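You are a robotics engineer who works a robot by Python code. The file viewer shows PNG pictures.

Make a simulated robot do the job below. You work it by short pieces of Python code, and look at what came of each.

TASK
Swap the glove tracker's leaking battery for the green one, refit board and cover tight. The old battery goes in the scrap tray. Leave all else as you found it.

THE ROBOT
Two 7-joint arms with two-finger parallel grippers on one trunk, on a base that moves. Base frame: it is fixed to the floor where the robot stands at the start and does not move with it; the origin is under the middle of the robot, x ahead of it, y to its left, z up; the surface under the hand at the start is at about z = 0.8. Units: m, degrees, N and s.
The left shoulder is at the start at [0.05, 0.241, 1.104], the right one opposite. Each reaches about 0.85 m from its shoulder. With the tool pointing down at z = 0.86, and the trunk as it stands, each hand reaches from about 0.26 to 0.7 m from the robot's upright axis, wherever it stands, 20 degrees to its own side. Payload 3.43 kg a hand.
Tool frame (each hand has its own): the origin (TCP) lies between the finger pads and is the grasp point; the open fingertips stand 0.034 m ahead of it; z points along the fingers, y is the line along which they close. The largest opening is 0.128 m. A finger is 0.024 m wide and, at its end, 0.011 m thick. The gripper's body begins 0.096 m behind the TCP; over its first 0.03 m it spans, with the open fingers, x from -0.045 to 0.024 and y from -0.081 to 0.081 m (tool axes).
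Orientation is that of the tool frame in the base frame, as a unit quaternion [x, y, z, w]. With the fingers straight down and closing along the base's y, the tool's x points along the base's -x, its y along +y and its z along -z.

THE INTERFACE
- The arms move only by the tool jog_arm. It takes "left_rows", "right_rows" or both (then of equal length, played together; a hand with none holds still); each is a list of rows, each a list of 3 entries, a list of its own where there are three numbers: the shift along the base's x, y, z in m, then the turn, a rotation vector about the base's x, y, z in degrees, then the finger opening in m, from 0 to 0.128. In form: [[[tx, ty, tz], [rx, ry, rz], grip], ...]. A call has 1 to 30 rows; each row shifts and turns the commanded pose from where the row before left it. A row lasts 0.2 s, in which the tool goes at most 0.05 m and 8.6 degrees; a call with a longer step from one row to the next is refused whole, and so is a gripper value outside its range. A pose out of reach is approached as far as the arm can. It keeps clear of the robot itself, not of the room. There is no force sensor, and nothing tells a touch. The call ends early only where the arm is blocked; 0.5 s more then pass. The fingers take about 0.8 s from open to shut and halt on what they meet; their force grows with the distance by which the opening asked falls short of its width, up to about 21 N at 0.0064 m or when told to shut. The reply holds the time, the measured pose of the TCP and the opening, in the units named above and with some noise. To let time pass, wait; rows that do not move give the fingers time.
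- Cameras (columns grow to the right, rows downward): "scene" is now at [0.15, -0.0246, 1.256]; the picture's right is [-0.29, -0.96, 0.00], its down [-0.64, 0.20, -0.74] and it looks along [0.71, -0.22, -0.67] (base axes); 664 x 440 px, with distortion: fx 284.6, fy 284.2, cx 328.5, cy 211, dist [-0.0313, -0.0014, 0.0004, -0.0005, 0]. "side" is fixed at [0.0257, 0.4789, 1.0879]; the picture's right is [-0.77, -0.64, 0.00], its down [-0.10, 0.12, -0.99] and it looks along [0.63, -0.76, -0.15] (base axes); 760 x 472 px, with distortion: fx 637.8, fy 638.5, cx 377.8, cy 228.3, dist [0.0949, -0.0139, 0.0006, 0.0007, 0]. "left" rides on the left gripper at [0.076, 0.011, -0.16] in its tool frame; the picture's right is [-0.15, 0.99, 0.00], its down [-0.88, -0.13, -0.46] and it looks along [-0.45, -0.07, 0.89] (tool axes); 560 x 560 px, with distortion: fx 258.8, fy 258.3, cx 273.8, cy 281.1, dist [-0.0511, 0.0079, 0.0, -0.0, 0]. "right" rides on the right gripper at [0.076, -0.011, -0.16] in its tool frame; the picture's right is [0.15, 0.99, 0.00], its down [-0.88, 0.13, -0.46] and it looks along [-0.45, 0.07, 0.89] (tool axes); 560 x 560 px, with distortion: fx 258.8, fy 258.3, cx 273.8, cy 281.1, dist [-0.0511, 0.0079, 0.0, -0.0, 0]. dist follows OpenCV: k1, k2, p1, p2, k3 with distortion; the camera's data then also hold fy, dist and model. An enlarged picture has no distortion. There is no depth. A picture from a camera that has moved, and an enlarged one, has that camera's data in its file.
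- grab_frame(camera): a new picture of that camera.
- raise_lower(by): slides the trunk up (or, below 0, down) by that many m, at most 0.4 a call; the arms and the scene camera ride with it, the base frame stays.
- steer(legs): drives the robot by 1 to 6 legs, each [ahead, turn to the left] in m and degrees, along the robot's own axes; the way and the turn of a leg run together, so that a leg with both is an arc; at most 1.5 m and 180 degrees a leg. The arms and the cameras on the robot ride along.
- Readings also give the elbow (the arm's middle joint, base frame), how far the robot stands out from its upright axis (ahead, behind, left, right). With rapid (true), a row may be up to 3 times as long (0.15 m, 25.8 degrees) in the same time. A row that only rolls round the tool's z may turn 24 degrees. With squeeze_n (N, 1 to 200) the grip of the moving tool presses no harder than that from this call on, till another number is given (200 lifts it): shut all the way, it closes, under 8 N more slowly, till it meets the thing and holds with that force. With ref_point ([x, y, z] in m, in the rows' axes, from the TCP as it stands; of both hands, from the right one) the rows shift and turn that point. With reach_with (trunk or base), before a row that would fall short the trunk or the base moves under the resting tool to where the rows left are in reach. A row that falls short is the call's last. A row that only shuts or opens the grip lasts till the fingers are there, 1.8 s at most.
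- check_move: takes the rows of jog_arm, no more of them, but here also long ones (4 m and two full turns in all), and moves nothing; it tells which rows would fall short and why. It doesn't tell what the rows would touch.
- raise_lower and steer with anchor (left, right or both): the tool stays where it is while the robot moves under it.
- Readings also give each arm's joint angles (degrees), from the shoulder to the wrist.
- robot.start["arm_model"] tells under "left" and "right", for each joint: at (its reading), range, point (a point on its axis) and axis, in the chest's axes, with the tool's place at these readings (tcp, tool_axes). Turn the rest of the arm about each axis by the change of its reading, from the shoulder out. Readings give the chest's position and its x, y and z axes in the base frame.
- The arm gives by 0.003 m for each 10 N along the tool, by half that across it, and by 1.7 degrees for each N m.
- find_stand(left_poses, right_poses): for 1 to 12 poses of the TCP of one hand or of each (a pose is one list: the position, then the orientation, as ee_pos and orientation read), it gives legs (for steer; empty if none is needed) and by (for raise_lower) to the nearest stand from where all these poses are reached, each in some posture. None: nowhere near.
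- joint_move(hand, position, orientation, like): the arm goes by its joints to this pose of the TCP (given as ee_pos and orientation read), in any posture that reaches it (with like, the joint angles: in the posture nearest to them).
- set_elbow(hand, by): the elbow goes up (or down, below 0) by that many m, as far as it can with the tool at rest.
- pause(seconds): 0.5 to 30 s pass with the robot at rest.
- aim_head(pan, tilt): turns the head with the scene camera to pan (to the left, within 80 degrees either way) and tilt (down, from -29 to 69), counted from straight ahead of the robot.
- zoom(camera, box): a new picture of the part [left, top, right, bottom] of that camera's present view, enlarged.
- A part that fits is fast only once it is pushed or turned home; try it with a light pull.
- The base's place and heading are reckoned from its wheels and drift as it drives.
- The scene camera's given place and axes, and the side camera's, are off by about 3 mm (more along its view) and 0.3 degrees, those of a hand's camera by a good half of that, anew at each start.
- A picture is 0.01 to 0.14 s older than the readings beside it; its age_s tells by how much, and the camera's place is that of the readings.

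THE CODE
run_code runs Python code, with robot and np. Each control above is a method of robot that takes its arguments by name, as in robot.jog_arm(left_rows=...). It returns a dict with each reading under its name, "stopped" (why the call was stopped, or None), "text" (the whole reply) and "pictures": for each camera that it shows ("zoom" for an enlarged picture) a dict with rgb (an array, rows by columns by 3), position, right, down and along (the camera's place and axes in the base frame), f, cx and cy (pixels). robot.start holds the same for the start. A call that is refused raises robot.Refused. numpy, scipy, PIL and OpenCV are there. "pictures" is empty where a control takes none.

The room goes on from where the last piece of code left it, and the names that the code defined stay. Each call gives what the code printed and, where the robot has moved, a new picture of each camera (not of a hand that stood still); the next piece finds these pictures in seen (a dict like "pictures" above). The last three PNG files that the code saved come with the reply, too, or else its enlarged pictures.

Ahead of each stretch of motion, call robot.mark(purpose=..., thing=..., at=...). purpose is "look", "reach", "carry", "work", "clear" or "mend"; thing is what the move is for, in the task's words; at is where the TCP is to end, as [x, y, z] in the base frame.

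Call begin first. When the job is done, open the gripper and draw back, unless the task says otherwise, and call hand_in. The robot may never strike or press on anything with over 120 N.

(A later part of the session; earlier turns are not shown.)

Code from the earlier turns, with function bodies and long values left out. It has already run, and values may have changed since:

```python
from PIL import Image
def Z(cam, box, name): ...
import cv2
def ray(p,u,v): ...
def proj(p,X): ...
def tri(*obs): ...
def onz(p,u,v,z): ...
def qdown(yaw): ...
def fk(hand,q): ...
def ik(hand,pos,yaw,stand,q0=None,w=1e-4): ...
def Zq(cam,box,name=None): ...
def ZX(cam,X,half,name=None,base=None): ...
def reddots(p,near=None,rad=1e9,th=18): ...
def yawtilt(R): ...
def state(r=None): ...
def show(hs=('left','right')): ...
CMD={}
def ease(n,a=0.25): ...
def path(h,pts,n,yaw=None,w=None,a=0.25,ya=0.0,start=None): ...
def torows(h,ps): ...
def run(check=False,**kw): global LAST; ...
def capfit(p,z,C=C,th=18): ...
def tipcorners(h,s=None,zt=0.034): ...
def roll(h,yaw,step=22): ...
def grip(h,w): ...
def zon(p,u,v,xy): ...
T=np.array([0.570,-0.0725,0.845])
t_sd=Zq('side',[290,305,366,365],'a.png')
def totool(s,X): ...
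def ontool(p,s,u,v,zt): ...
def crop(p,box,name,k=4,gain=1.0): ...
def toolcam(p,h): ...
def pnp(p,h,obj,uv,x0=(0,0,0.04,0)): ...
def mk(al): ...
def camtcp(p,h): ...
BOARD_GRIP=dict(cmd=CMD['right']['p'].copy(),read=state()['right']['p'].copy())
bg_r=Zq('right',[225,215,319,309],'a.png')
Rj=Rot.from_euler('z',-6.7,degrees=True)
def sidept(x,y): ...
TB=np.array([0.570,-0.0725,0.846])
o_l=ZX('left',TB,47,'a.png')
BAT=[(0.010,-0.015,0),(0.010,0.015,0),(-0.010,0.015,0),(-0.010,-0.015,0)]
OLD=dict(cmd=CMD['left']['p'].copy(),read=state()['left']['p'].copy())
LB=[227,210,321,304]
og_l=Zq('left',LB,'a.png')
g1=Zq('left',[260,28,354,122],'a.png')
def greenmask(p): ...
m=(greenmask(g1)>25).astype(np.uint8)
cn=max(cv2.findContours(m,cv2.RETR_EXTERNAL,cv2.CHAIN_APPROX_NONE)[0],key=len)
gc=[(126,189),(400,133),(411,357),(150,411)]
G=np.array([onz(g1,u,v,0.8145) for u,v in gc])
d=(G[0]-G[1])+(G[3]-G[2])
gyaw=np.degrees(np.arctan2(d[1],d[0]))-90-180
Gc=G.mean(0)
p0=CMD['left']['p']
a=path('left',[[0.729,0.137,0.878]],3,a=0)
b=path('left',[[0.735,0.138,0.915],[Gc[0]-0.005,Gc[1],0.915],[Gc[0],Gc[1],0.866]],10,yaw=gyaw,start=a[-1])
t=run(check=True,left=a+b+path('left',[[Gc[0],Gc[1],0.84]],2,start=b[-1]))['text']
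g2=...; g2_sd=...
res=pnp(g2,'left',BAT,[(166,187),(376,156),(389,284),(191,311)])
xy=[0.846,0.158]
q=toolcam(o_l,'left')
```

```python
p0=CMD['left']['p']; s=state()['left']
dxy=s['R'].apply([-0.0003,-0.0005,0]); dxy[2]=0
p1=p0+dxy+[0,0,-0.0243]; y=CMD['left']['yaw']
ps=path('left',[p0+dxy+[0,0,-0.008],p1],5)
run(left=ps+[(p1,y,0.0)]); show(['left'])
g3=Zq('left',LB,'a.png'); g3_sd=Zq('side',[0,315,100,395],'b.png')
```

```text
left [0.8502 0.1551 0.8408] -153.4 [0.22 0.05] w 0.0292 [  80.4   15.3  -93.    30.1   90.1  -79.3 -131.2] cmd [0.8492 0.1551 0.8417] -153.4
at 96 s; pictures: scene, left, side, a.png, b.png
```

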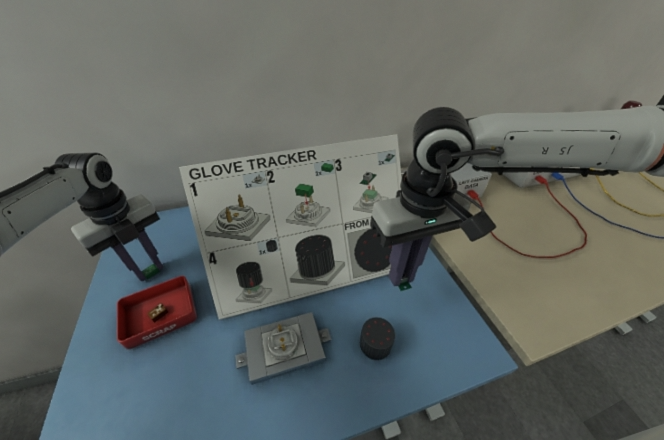

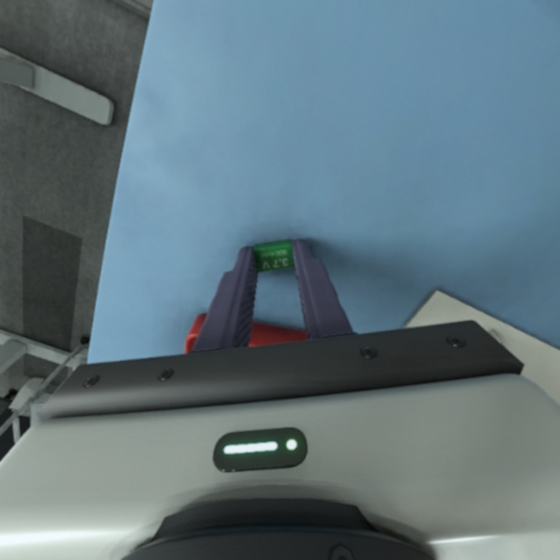

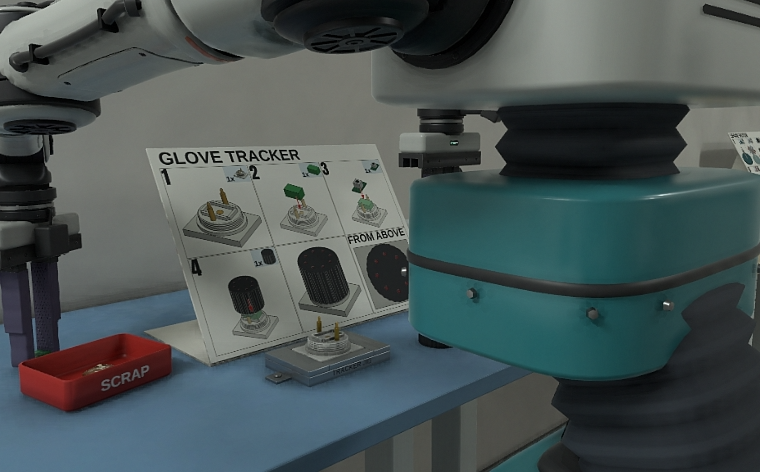

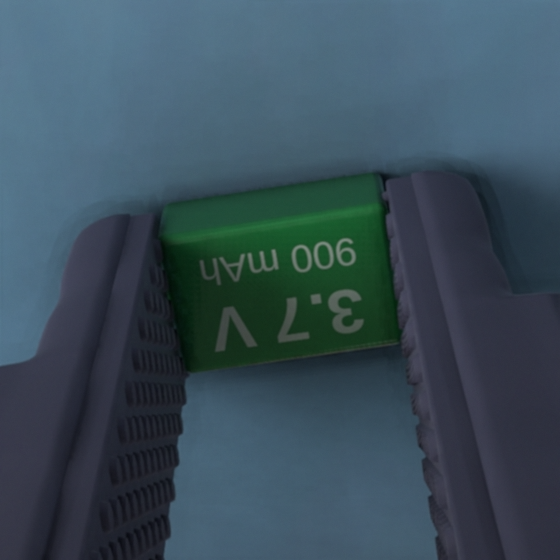

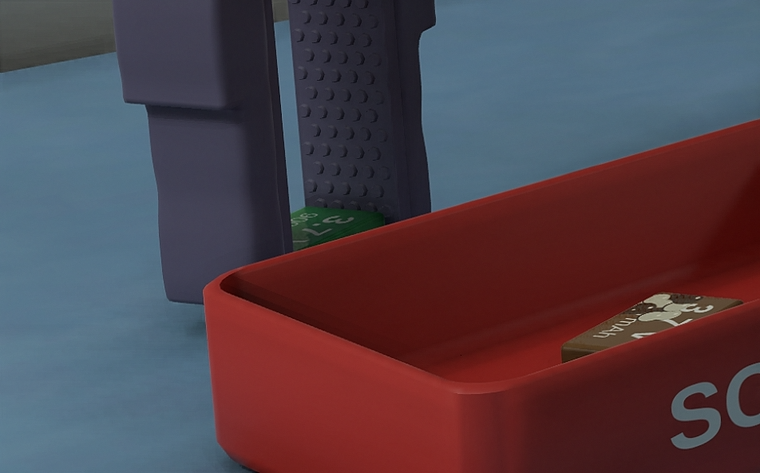

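```python
SH=np.array([(1-a)*((1-b)*np.array([0.672,0.031,0.80])+b*np.array([0.627,-0.393,0.80]))+a*((1-b)*np.array([0.824,0.011,1.062])+b*np.array([0.773,-0.406,1.062])) for a in np.linspace(0,1,30) for b in np.linspace(0,1,40)])
def clearance(ps):
    out=[]
    for p,y,w in ps:
        d=np.linalg.norm(SH[:,:2]-p[:2],axis=1); dz=SH[:,2]-p[2]
        c1=(d-0.11)[dz>0.085]; c2=(d-(w/2+0.045))[(dz>-0.05)&(dz<=0.085)]
        out.append(min(c1.min() if len(c1) else 1,c2.min() if len(c2) else 1))
    return np.round(min(out),3)
p0=CMD['left']['p']; tgt=OLD['cmd']+[0.0004,0,0.008]
a=path('left',[p0+[0,0,0.035]],3,a=0.3)
b=path('left',[p0+[0,0,0.11],[0.72,0.19,0.94],[0.55,0.17,0.95],[0.57,-0.073,0.96],[tgt[0],tgt[1],0.908]],22,yaw=-6.7,start=a[-1],a=0.15,ya=0.05)
c=path('left',[tgt],4,start=b[-1],a=0.3)
print(clearance(a+b+c)); print(np.array([p for p,_,_ in b[:8]]))
t=run(check=True,left=a+b+c)['text']; print(t)
if 'every row' in t and clearance(a+b+c)>0.015:
    robot.mark(purpose='carry',thing='green battery, into its seat',at=OLD['cmd'].tolist())
    run(left=a+b+c); show(['left'])
    n_l=Zq('left',LB,'a.png'); n_sd=Zq('side',[290,305,366,365],'b.png'); n_sc=ZX('scene',TB,45,'c.png')
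```

```text
0.036
[[0.8487 0.1553 0.8838]
 [0.8443 0.1563 0.8973]
 [0.8299 0.1589 0.9128]
 [0.8089 0.1613 0.9235]
 [0.7863 0.1621 0.9303]
 [0.7631 0.161  0.9351]
 [0.7399 0.1579 0.9385]
 [0.717  0.1525 0.9411]]
every row is in reach
left [ 0.5698 -0.0733  0.8831] -6.42 [0.12 0.11] w 0.0292 [ 87.7  10.7 -99.9  97.9  86.3 -80.1  88.3] cmd [ 0.5702 -0.0734  0.8837] -6.7
at 103 s; pictures: scene, left, side, a.png, b.png, c.png
```

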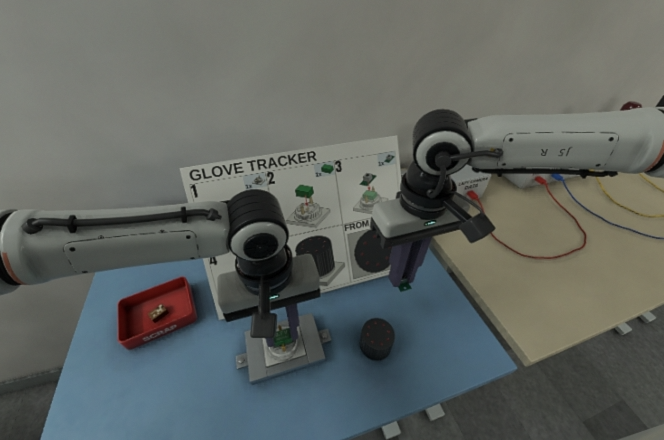

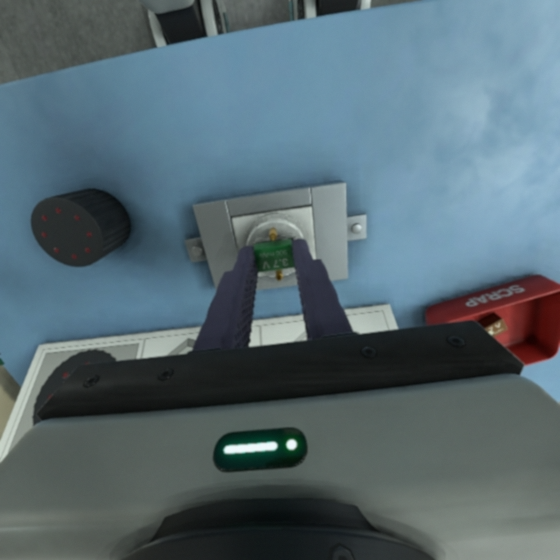

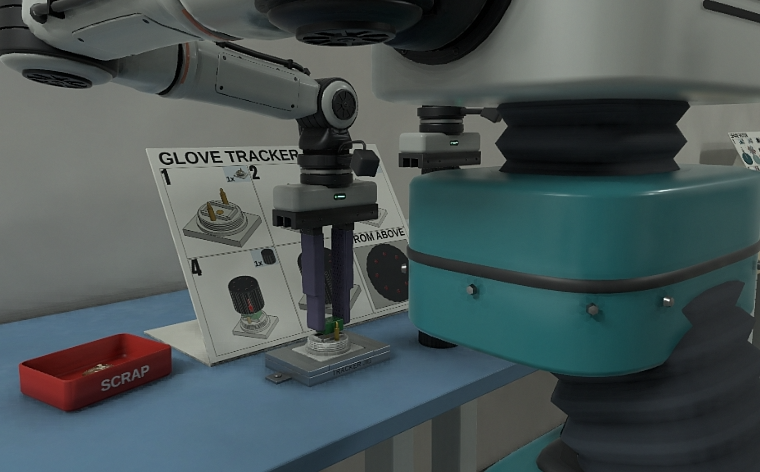

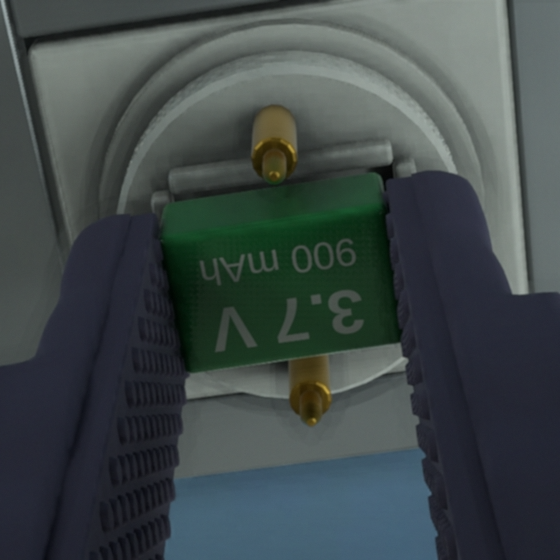

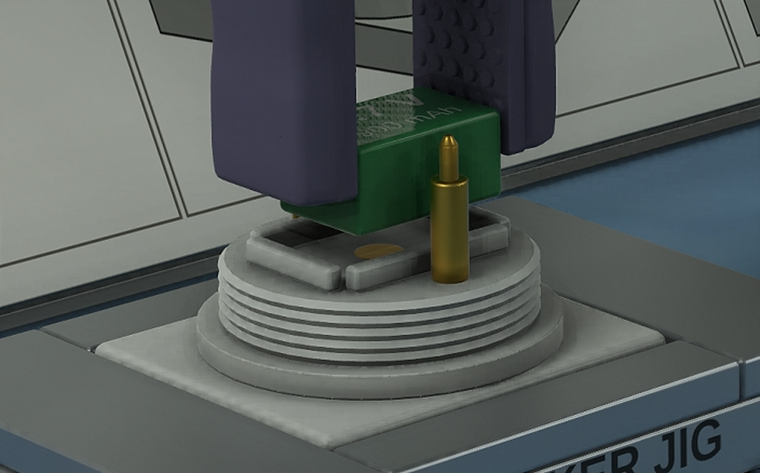

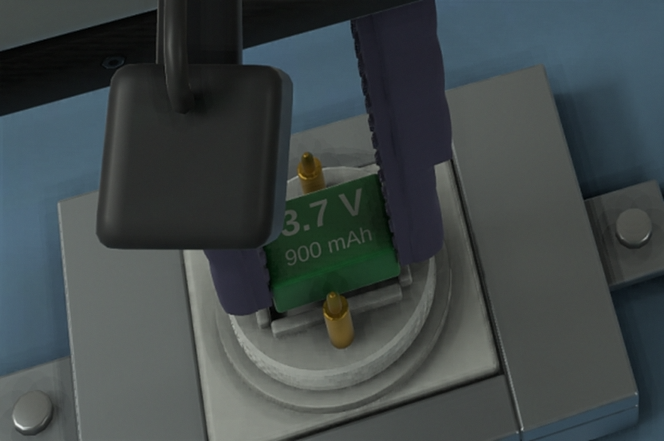

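```python
p1=CMD['left']['p']+Rj.apply([0.0012,0.0010,-0.0025])
run(left=path('left',[p1],3,yaw=-7.15,a=0)); show(['left'])
n_l2=Zq('left',LB,'a.png'); n_sd2=Zq('side',[290,305,366,365],'b.png')
```

```text
left [ 0.5732 -0.0733  0.8806] -7.0 [ 0. -0.] w 0.0292 [  87.4   10.7 -100.    97.6   86.1  -79.9   87.4] cmd [ 0.5715 -0.0725  0.8812] -7.2
at 104 s; pictures: scene, side, a.png, b.png
```

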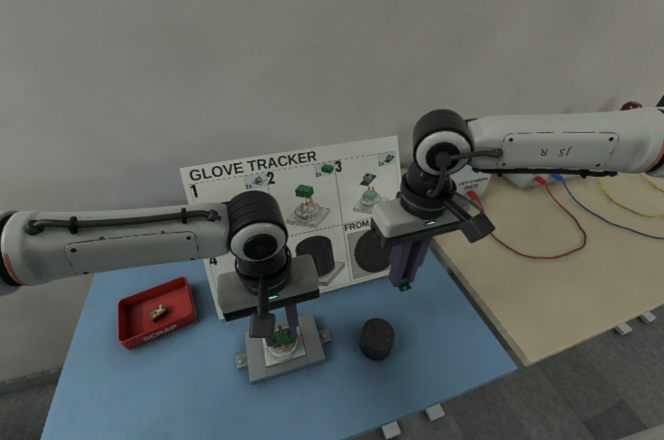

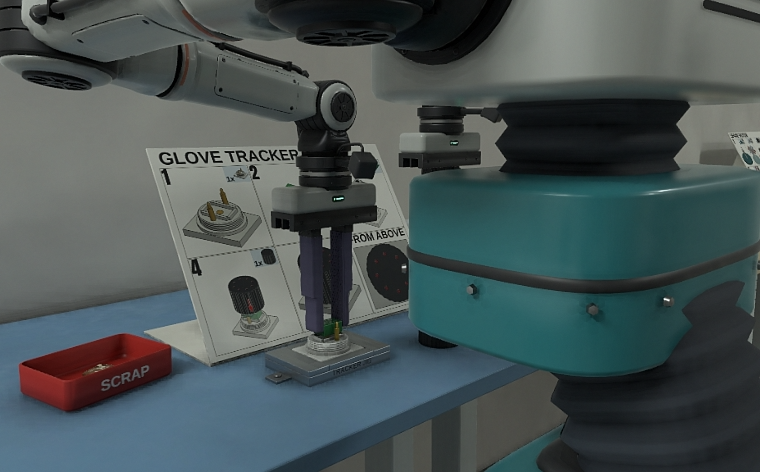

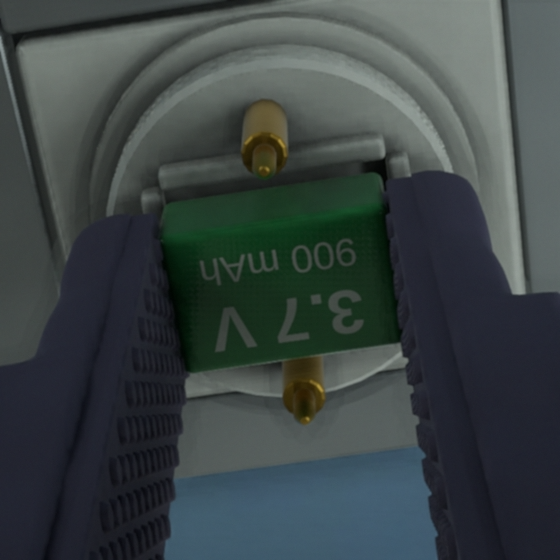

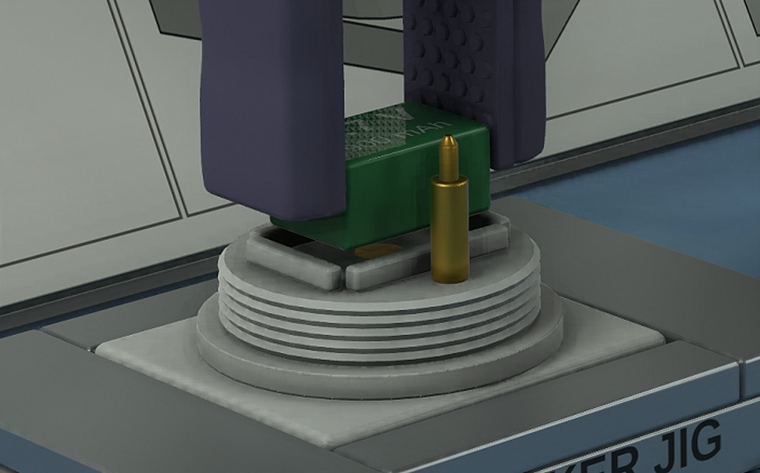

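```python
p1=CMD['left']['p']+[0,0,-0.0062]
run(left=path('left',[p1],5,a=0)); show(['left'])
n_l3=Zq('left',LB,'a.png'); n_sd3=Zq('side',[290,305,366,365],'b.png')
```

```text
left [ 0.5727 -0.0724  0.8746] -7.0 [ 0. -0.] w 0.0291 [  86.9   10.8 -100.4   97.4   85.6  -79.6   87.3] cmd [ 0.5715 -0.0725  0.875 ] -7.2
at 105 s; pictures: scene, left, side, a.png, b.png
```

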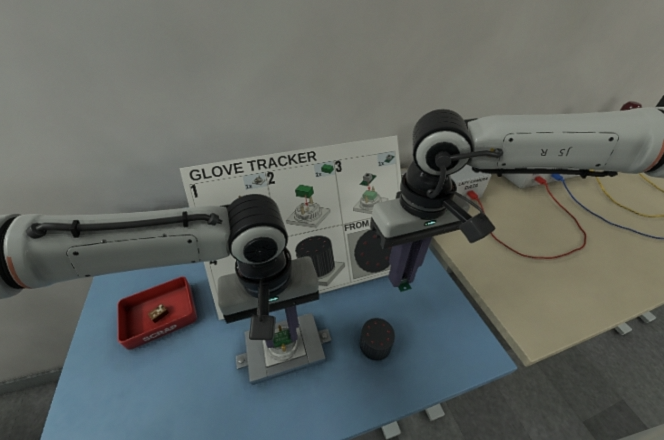

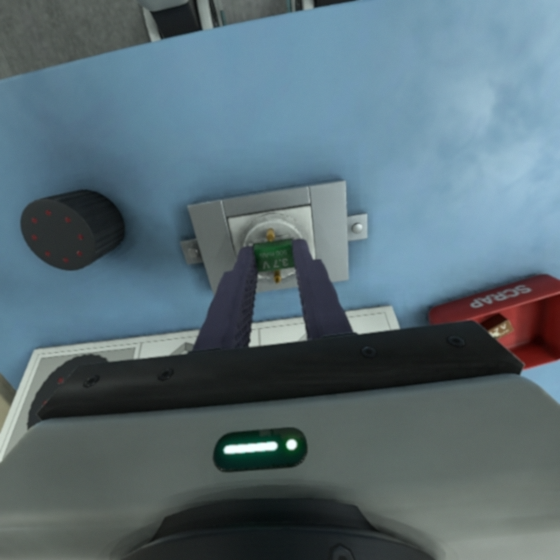

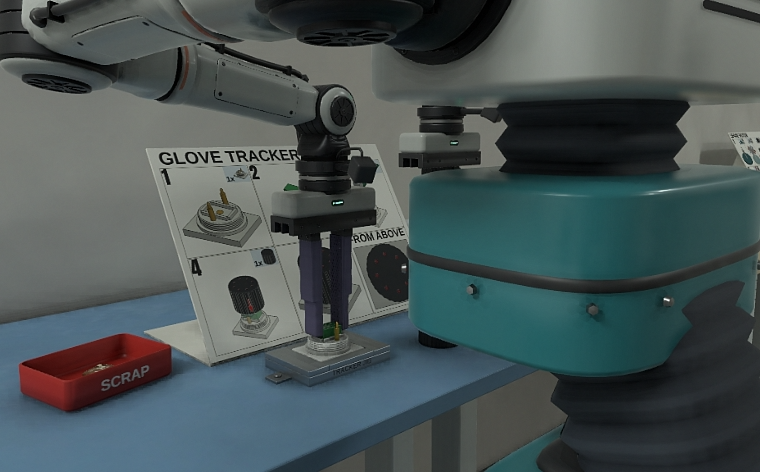

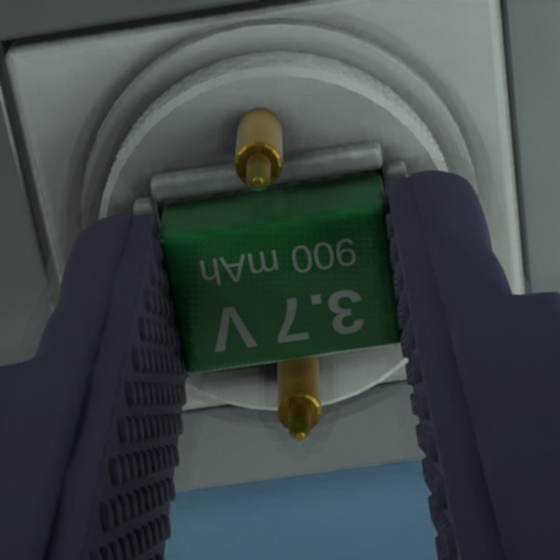

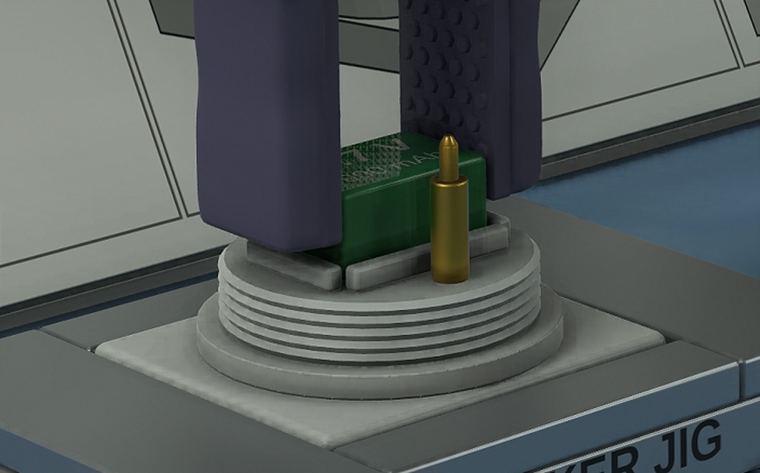

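```python
robot.mark(purpose='clear',thing='green battery',at=[0.57,0.185,1.03])
run(left=grip('left',0.044))
p0=CMD['left']['p']
a=path('left',[p0+[0,0,0.025]],3,a=0)
b=path('left',[p0+[0,0,0.08],[0.57,0.05,1.01],[0.57,0.185,1.03]],11,start=a[-1])
run(left=a+b); show(['left'])
k_sd=Zq('side',[290,305,366,365],'a.png'); k_sc=ZX('scene',TB,45,'b.png'); k_l=ZX('left',TB,45,'c.png')
```

```text
left [0.568  0.1848 1.0305] -7.0 [0.01 0.11] w 0.0441 [102.4  61.3 -87.4 125.2 102.8 -97.4  64.9] cmd [0.57  0.185 1.03 ] -7.2
at 109 s; pictures: scene, left, side, a.png, b.png, c.png
```

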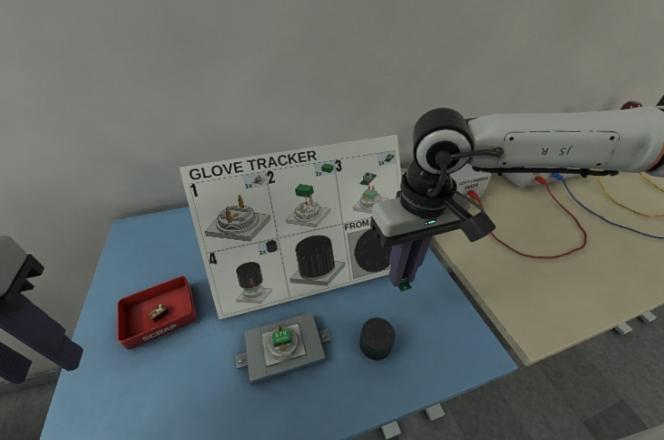

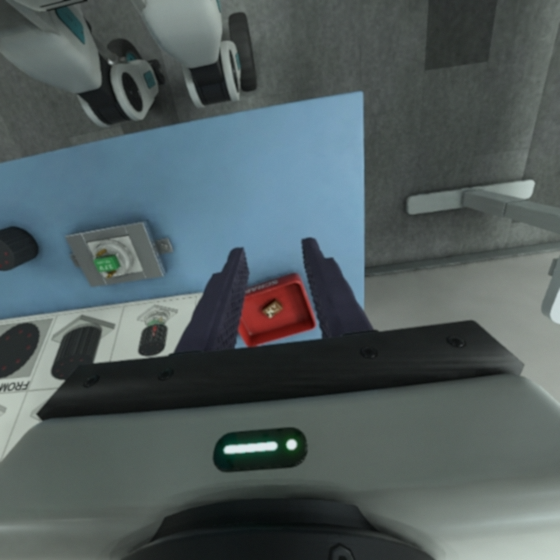

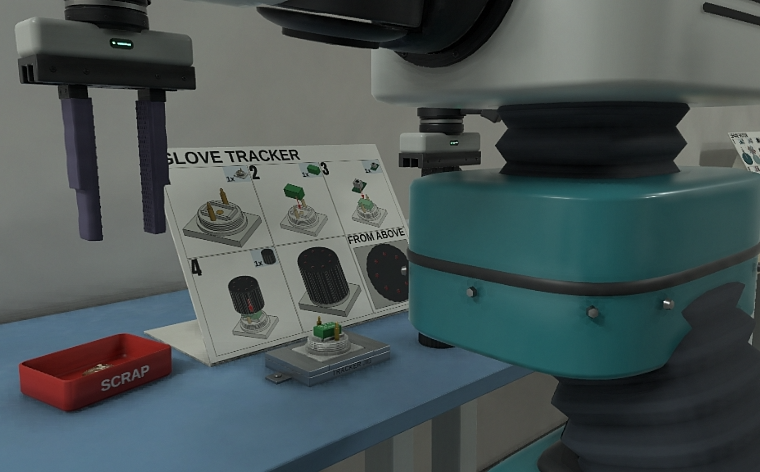

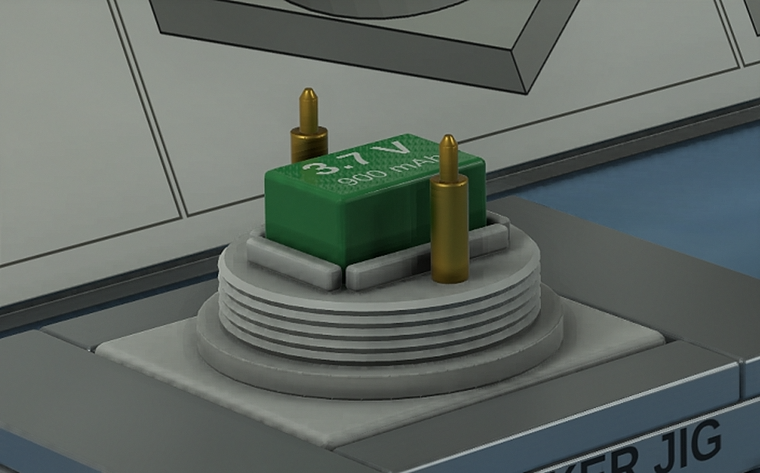

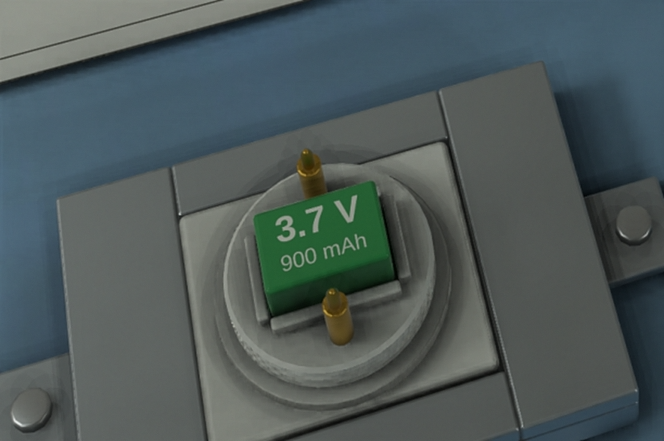

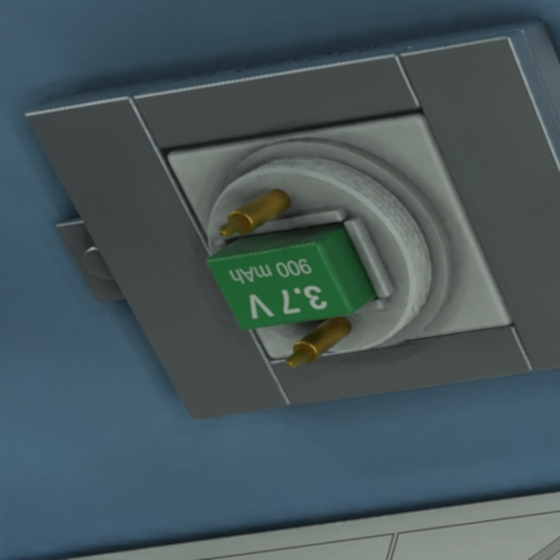

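```python
tg=BOARD_GRIP['cmd']+[0.0003,0.0002,0.0115]
robot.mark(purpose='carry',thing='board, onto its pins',at=BOARD_GRIP['cmd'].tolist())
b=path('right',[[0.56,-0.16,0.945],[tg[0],tg[1],0.945],[tg[0],tg[1],0.908]],11,a=0.2)
c=path('right',[tg],3,start=b[-1],a=0.3)
run(right=b+c); show(['right'])
RB=[225,215,319,309]
m_r=Zq('right',RB,'a.png'); m_sd=Zq('side',[290,300,366,360],'b.png'); m_l=ZX('left',T,40,'c.png')
```

```text
right [ 0.5708 -0.0719  0.8985] -6.42 [ 0.11 -0.01] w 0.0163 [  94.6   15.1 -104.5  102.8  -88.5   76.1  -93.7] cmd [ 0.5705 -0.0722  0.8962] -6.6
at 112 s; pictures: scene, right, side, a.png, b.png, c.png
```

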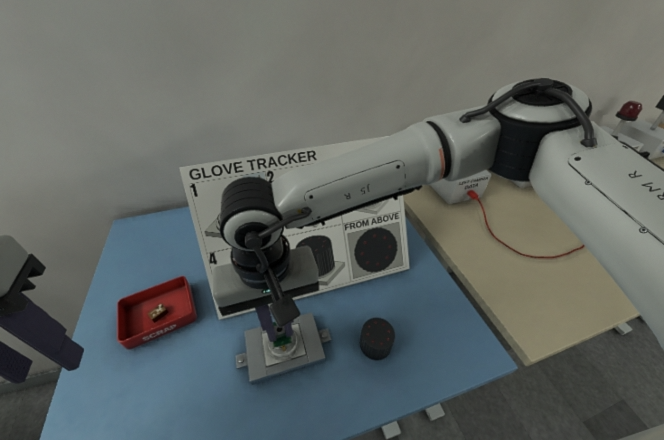

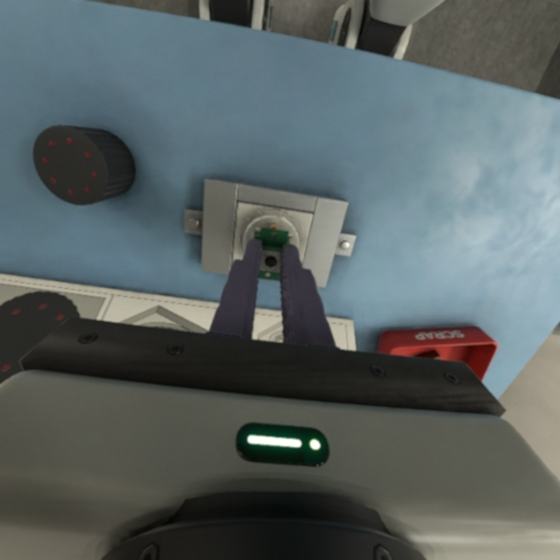

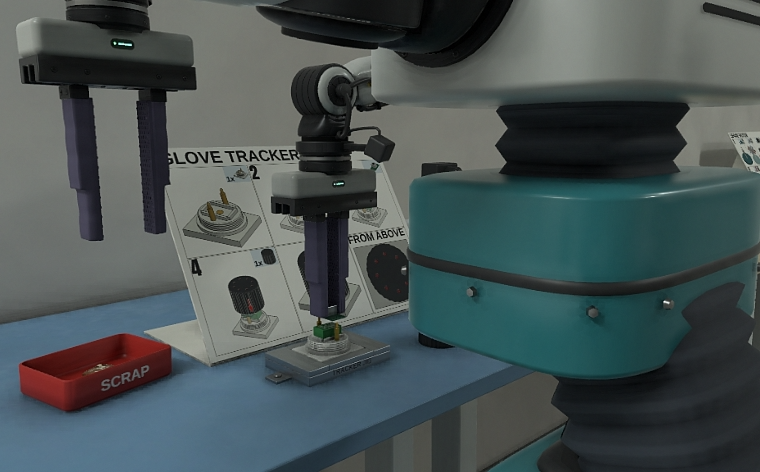

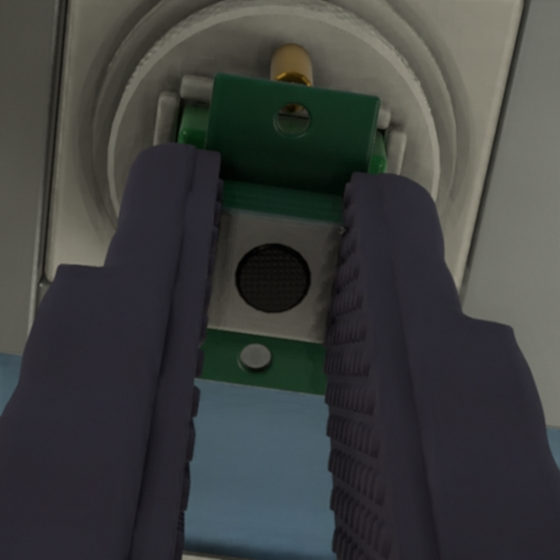

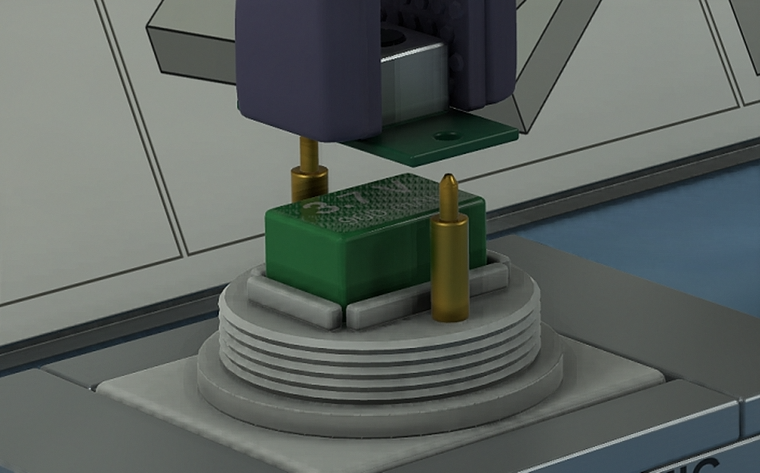

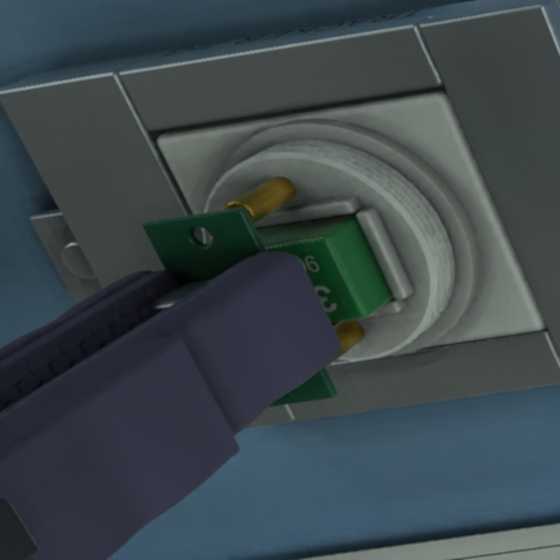

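```python
q0=toolcam(bg_r,'right'); q1=toolcam(m_r,'right')
zb=0.0364; dz=0.0118
print('holes',onz(q1,293.5,119.5,zb)*1000,onz(q1,255,357,zb)*1000)
print('pins seated',onz(q0,293,134,zb-0.0055)*1000,onz(q0,255,376,zb-0.0055)*1000)
print('post apex',onz(q0,295,68,zb+0.0165)*1000,onz(q1,291,44,zb+0.0165+dz)*1000)
print('neck left',onz(q0,102,175,zb+0.0165)*1000,onz(q1,109,150,zb+0.0165+dz)*1000)
print('neck right',onz(q0,447,215,zb+0.0165)*1000,onz(q1,439,185,zb+0.0165+dz)*1000)
print('pin tip now',onz(q1,291,107,zb-0.0055+dz)*1000)
im=np.hstack([bg_r['rgb'][20:200,200:390],m_r['rgb'][20:200,200:390]])
Image.fromarray(np.clip(im*2.0,0,255).astype(np.uint8)).resize((1140,540),Image.BICUBIC).save('a.png')
```

```text
holes [16.5394 -1.8786 36.4   ] [-18.6693  -2.2058  36.4   ]
pins seated [16.2934 -1.9163 30.9   ] [-18.9275  -2.0556  30.9   ]
post apex [18.9573 -1.9958 52.9   ] [19.2584 -2.6072 64.7   ]
neck left [ -0.7325 -27.4558  52.9   ] [ -0.8514 -27.6714  64.7   ]
neck right [ 0.509  23.3782 52.9   ] [ 0.9602 23.1256 64.7   ]
pin tip now [16.3091 -2.1769 42.7   ]
at 112 s; pictures: a.png
```

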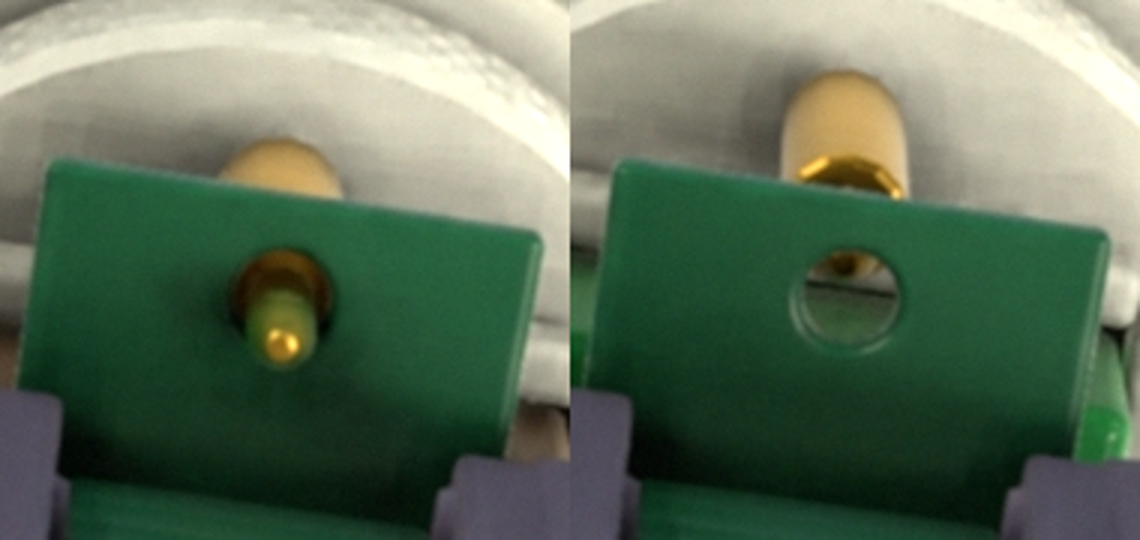

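```python
p1=CMD['right']['p']+[0,-0.0002,-0.0072]
run(right=path('right',[p1],5,a=0)); show(['right'])
m_r2=Zq('right',RB,'a.png'); m_sd2=Zq('side',[290,305,366,365],'b.png')
```

```text
right [ 0.5705 -0.0718  0.8901] -6.42 [ 0.11 -0.01] w 0.0163 [  94.    14.9 -105.   102.5  -89.2   75.6  -93.6] cmd [ 0.5705 -0.0724  0.889 ] -6.6
at 113 s; pictures: scene, right, side, a.png, b.png
```

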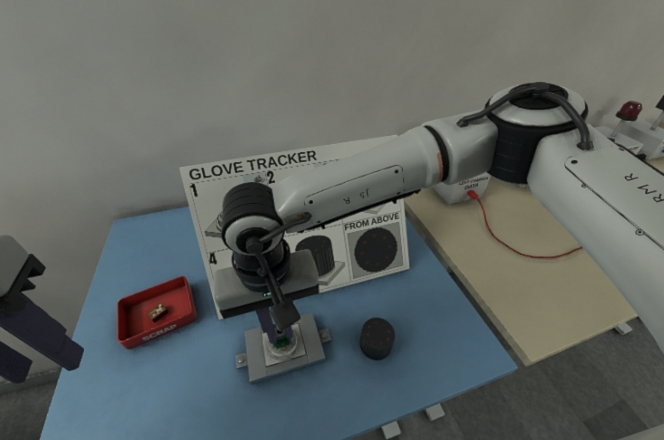

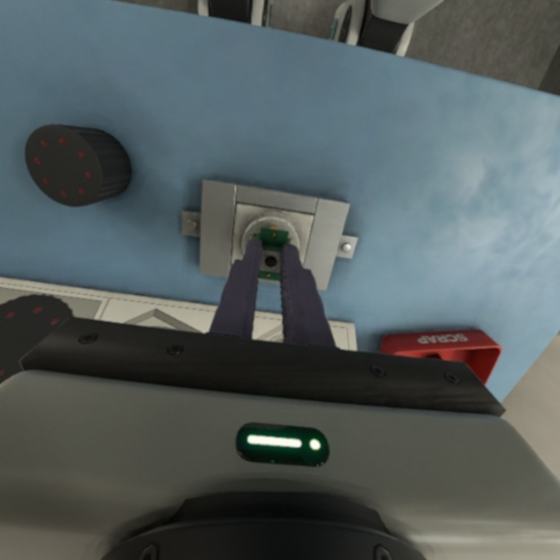

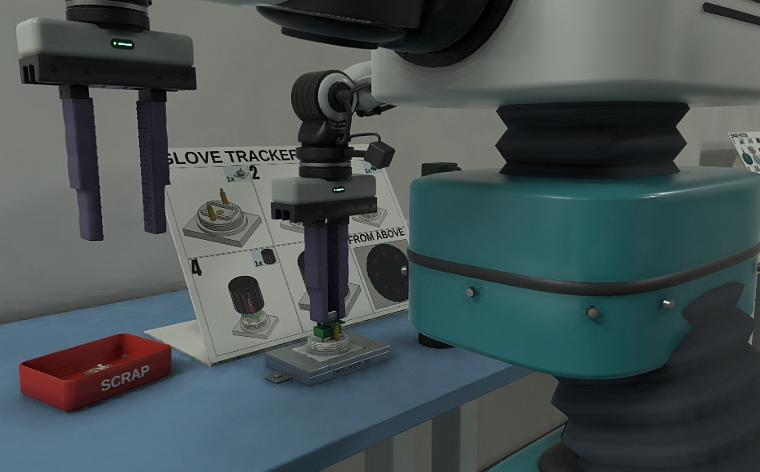

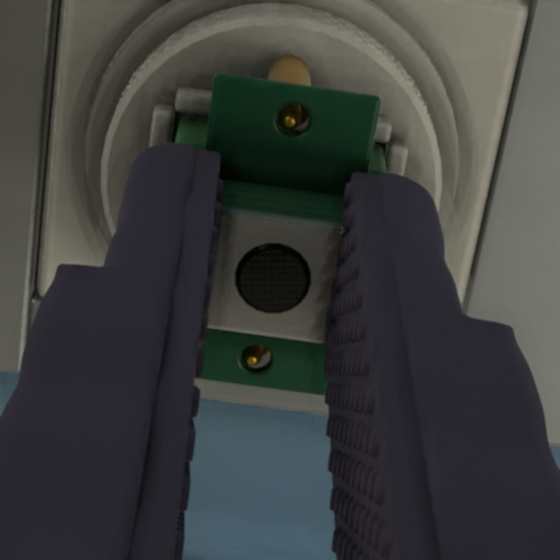

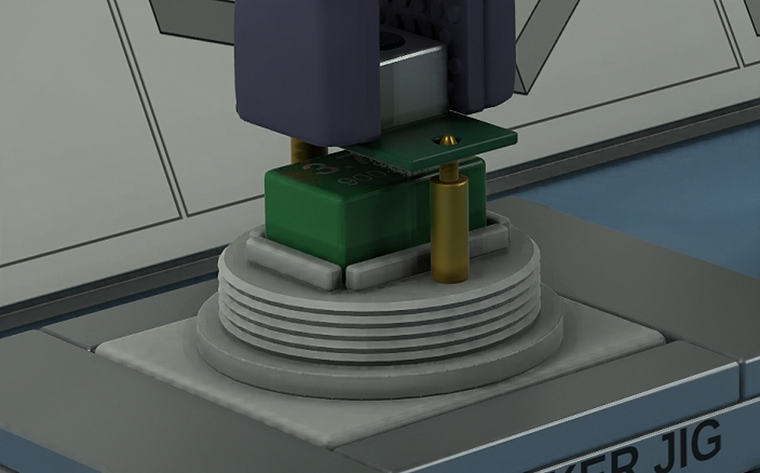

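```python
robot.mark(purpose='work',thing='press the board home',at=BOARD_GRIP['cmd'].tolist())
p1=CMD['right']['p']+[-0.0002,-0.0003,-0.0078]
run(right=path('right',[p1],6,a=0)); show(['right'])
m_r3=Zq('right',RB,'a.png'); m_sd3=Zq('side',[290,305,366,365],'b.png')
```

```text
right [ 0.5717 -0.0726  0.8856] -6.42 [ 0.11 -0.01] w 0.0163 [  93.5   14.9 -105.3  102.3  -89.7   75.2  -93.7] cmd [ 0.5703 -0.0727  0.8812] -6.6
at 115 s; pictures: scene, right, side, a.png, b.png
```

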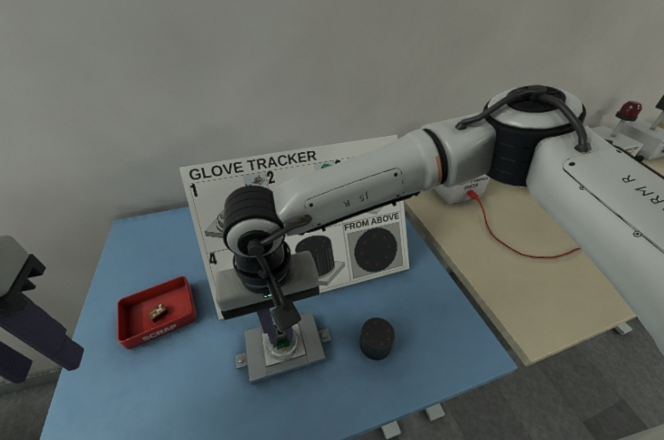

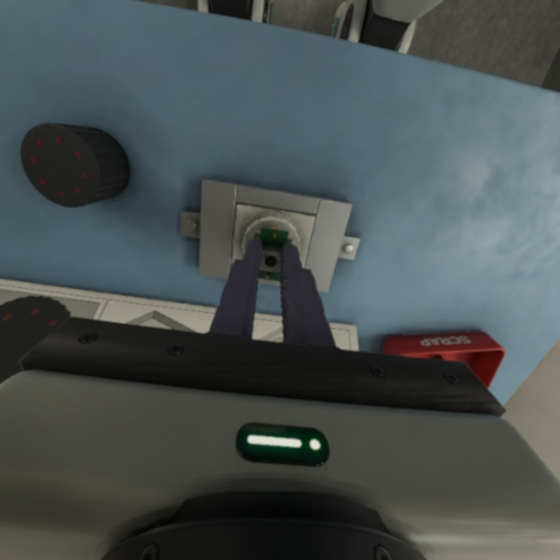

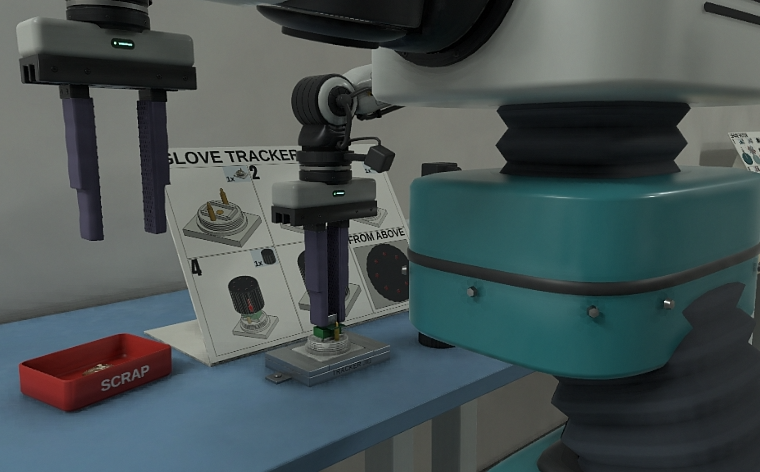

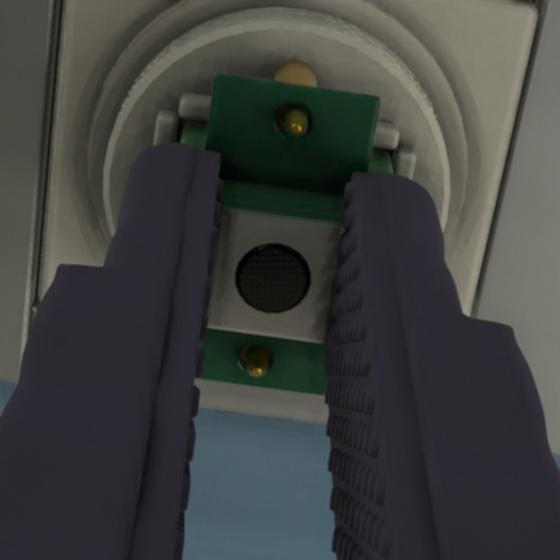

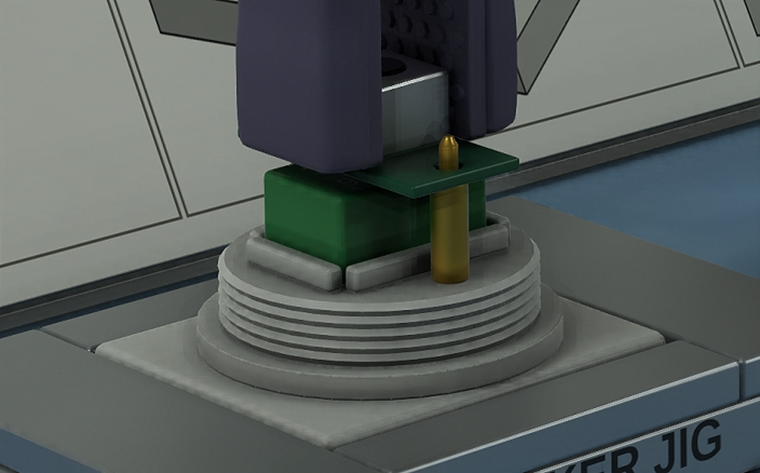

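```python
pz=CMD['right']['p'].copy()
run(right=path('right',[pz+[0,0,0.0045]],4,a=0)); show(['right'])
m_sd4=Zq('side',[290,305,366,365],'b.png')
im=np.hstack([x['rgb'][110:290,380:560] for x in (t_sd,m_sd3,m_sd4)])
Image.fromarray(np.clip(im*1.6,0,255).astype(np.uint8)).resize((1620,540),Image.BICUBIC).save('a.png')
```

```text
right [ 0.5707 -0.0722  0.8876] -6.42 [ 0.11 -0.01] w 0.0163 [  93.6   15.  -105.2  102.4  -89.6   75.3  -93.7] cmd [ 0.5703 -0.0727  0.8857] -6.6
at 116 s; pictures: scene, side, b.png, a.png
```

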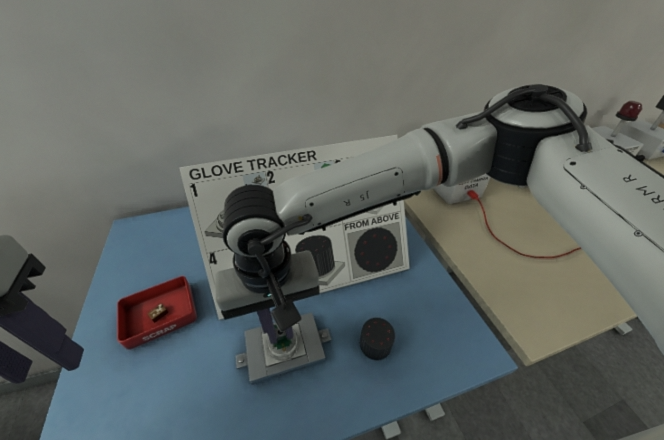

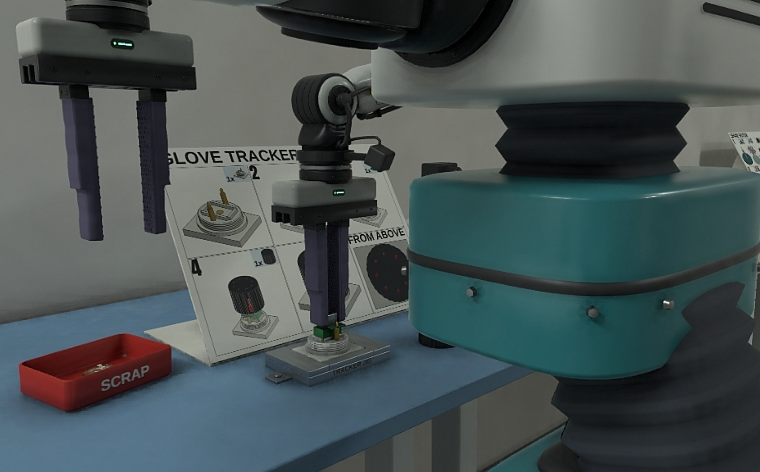

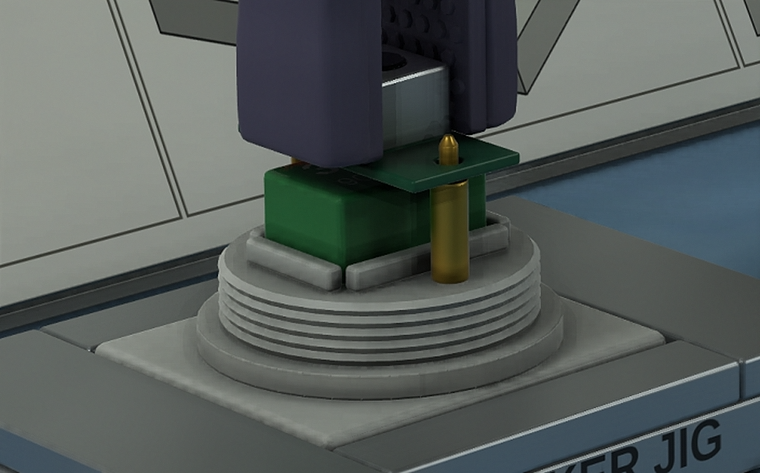

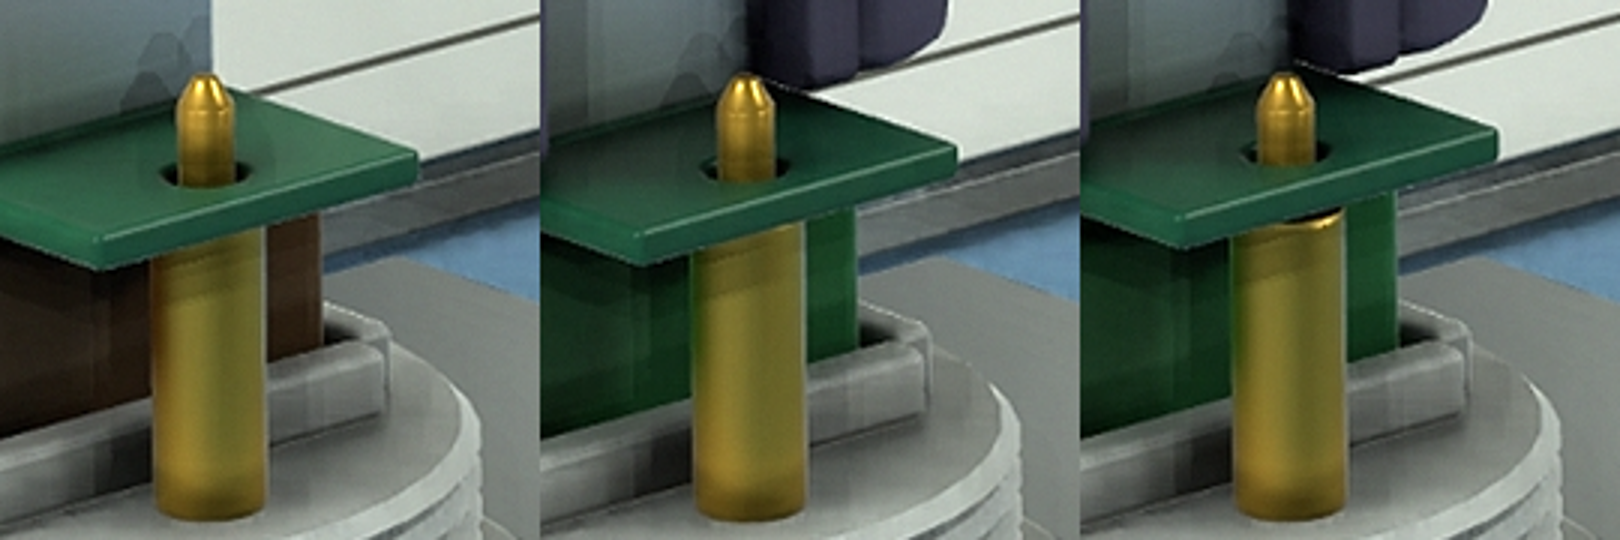

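```python
p1=CMD['right']['p']+[-0.0004,0.0002,-0.0022]
run(right=path('right',[p1],3,a=0))
robot.mark(purpose='clear',thing='board',at=[p1[0],p1[1],0.91])
run(right=grip('right',0.030))
robot.mark(purpose='reach',thing='cover',at=[0.510,-0.2295,0.8435])
a=path('right',[p1+[0,0,0.018]],3,a=0)
b=path('right',[p1+[0,0,0.045],[0.51,-0.2295,0.94],[0.510,-0.2300,0.892]],11,yaw=30,w=0.078,start=a[-1],ya=0.1)
run(right=a+b); show(['right'])
c_r=ZX('right',[0.51,-0.2295,0.847],70,'a.png'); print(capfit(c_r,0.8475,C=np.array([0.51,-0.2295,0.847]))[:3])
f_sd=Zq('side',[290,305,366,365],'b.png'); f_sc=ZX('scene',T,45,'c.png')
```

```text
right [ 0.5089 -0.2306  0.894 ] 30.27 [ 0.14 -0.08] w 0.0774 [  97.6   48.  -109.4  126.6  -94.1   75.9 -138.9] cmd [ 0.51  -0.23   0.892] 30.0
(8, array([ 0.5094, -0.231 ,  0.0189]), np.float64(-15.45))
at 121 s; pictures: scene, right, side, a.png, b.png, c.png
```

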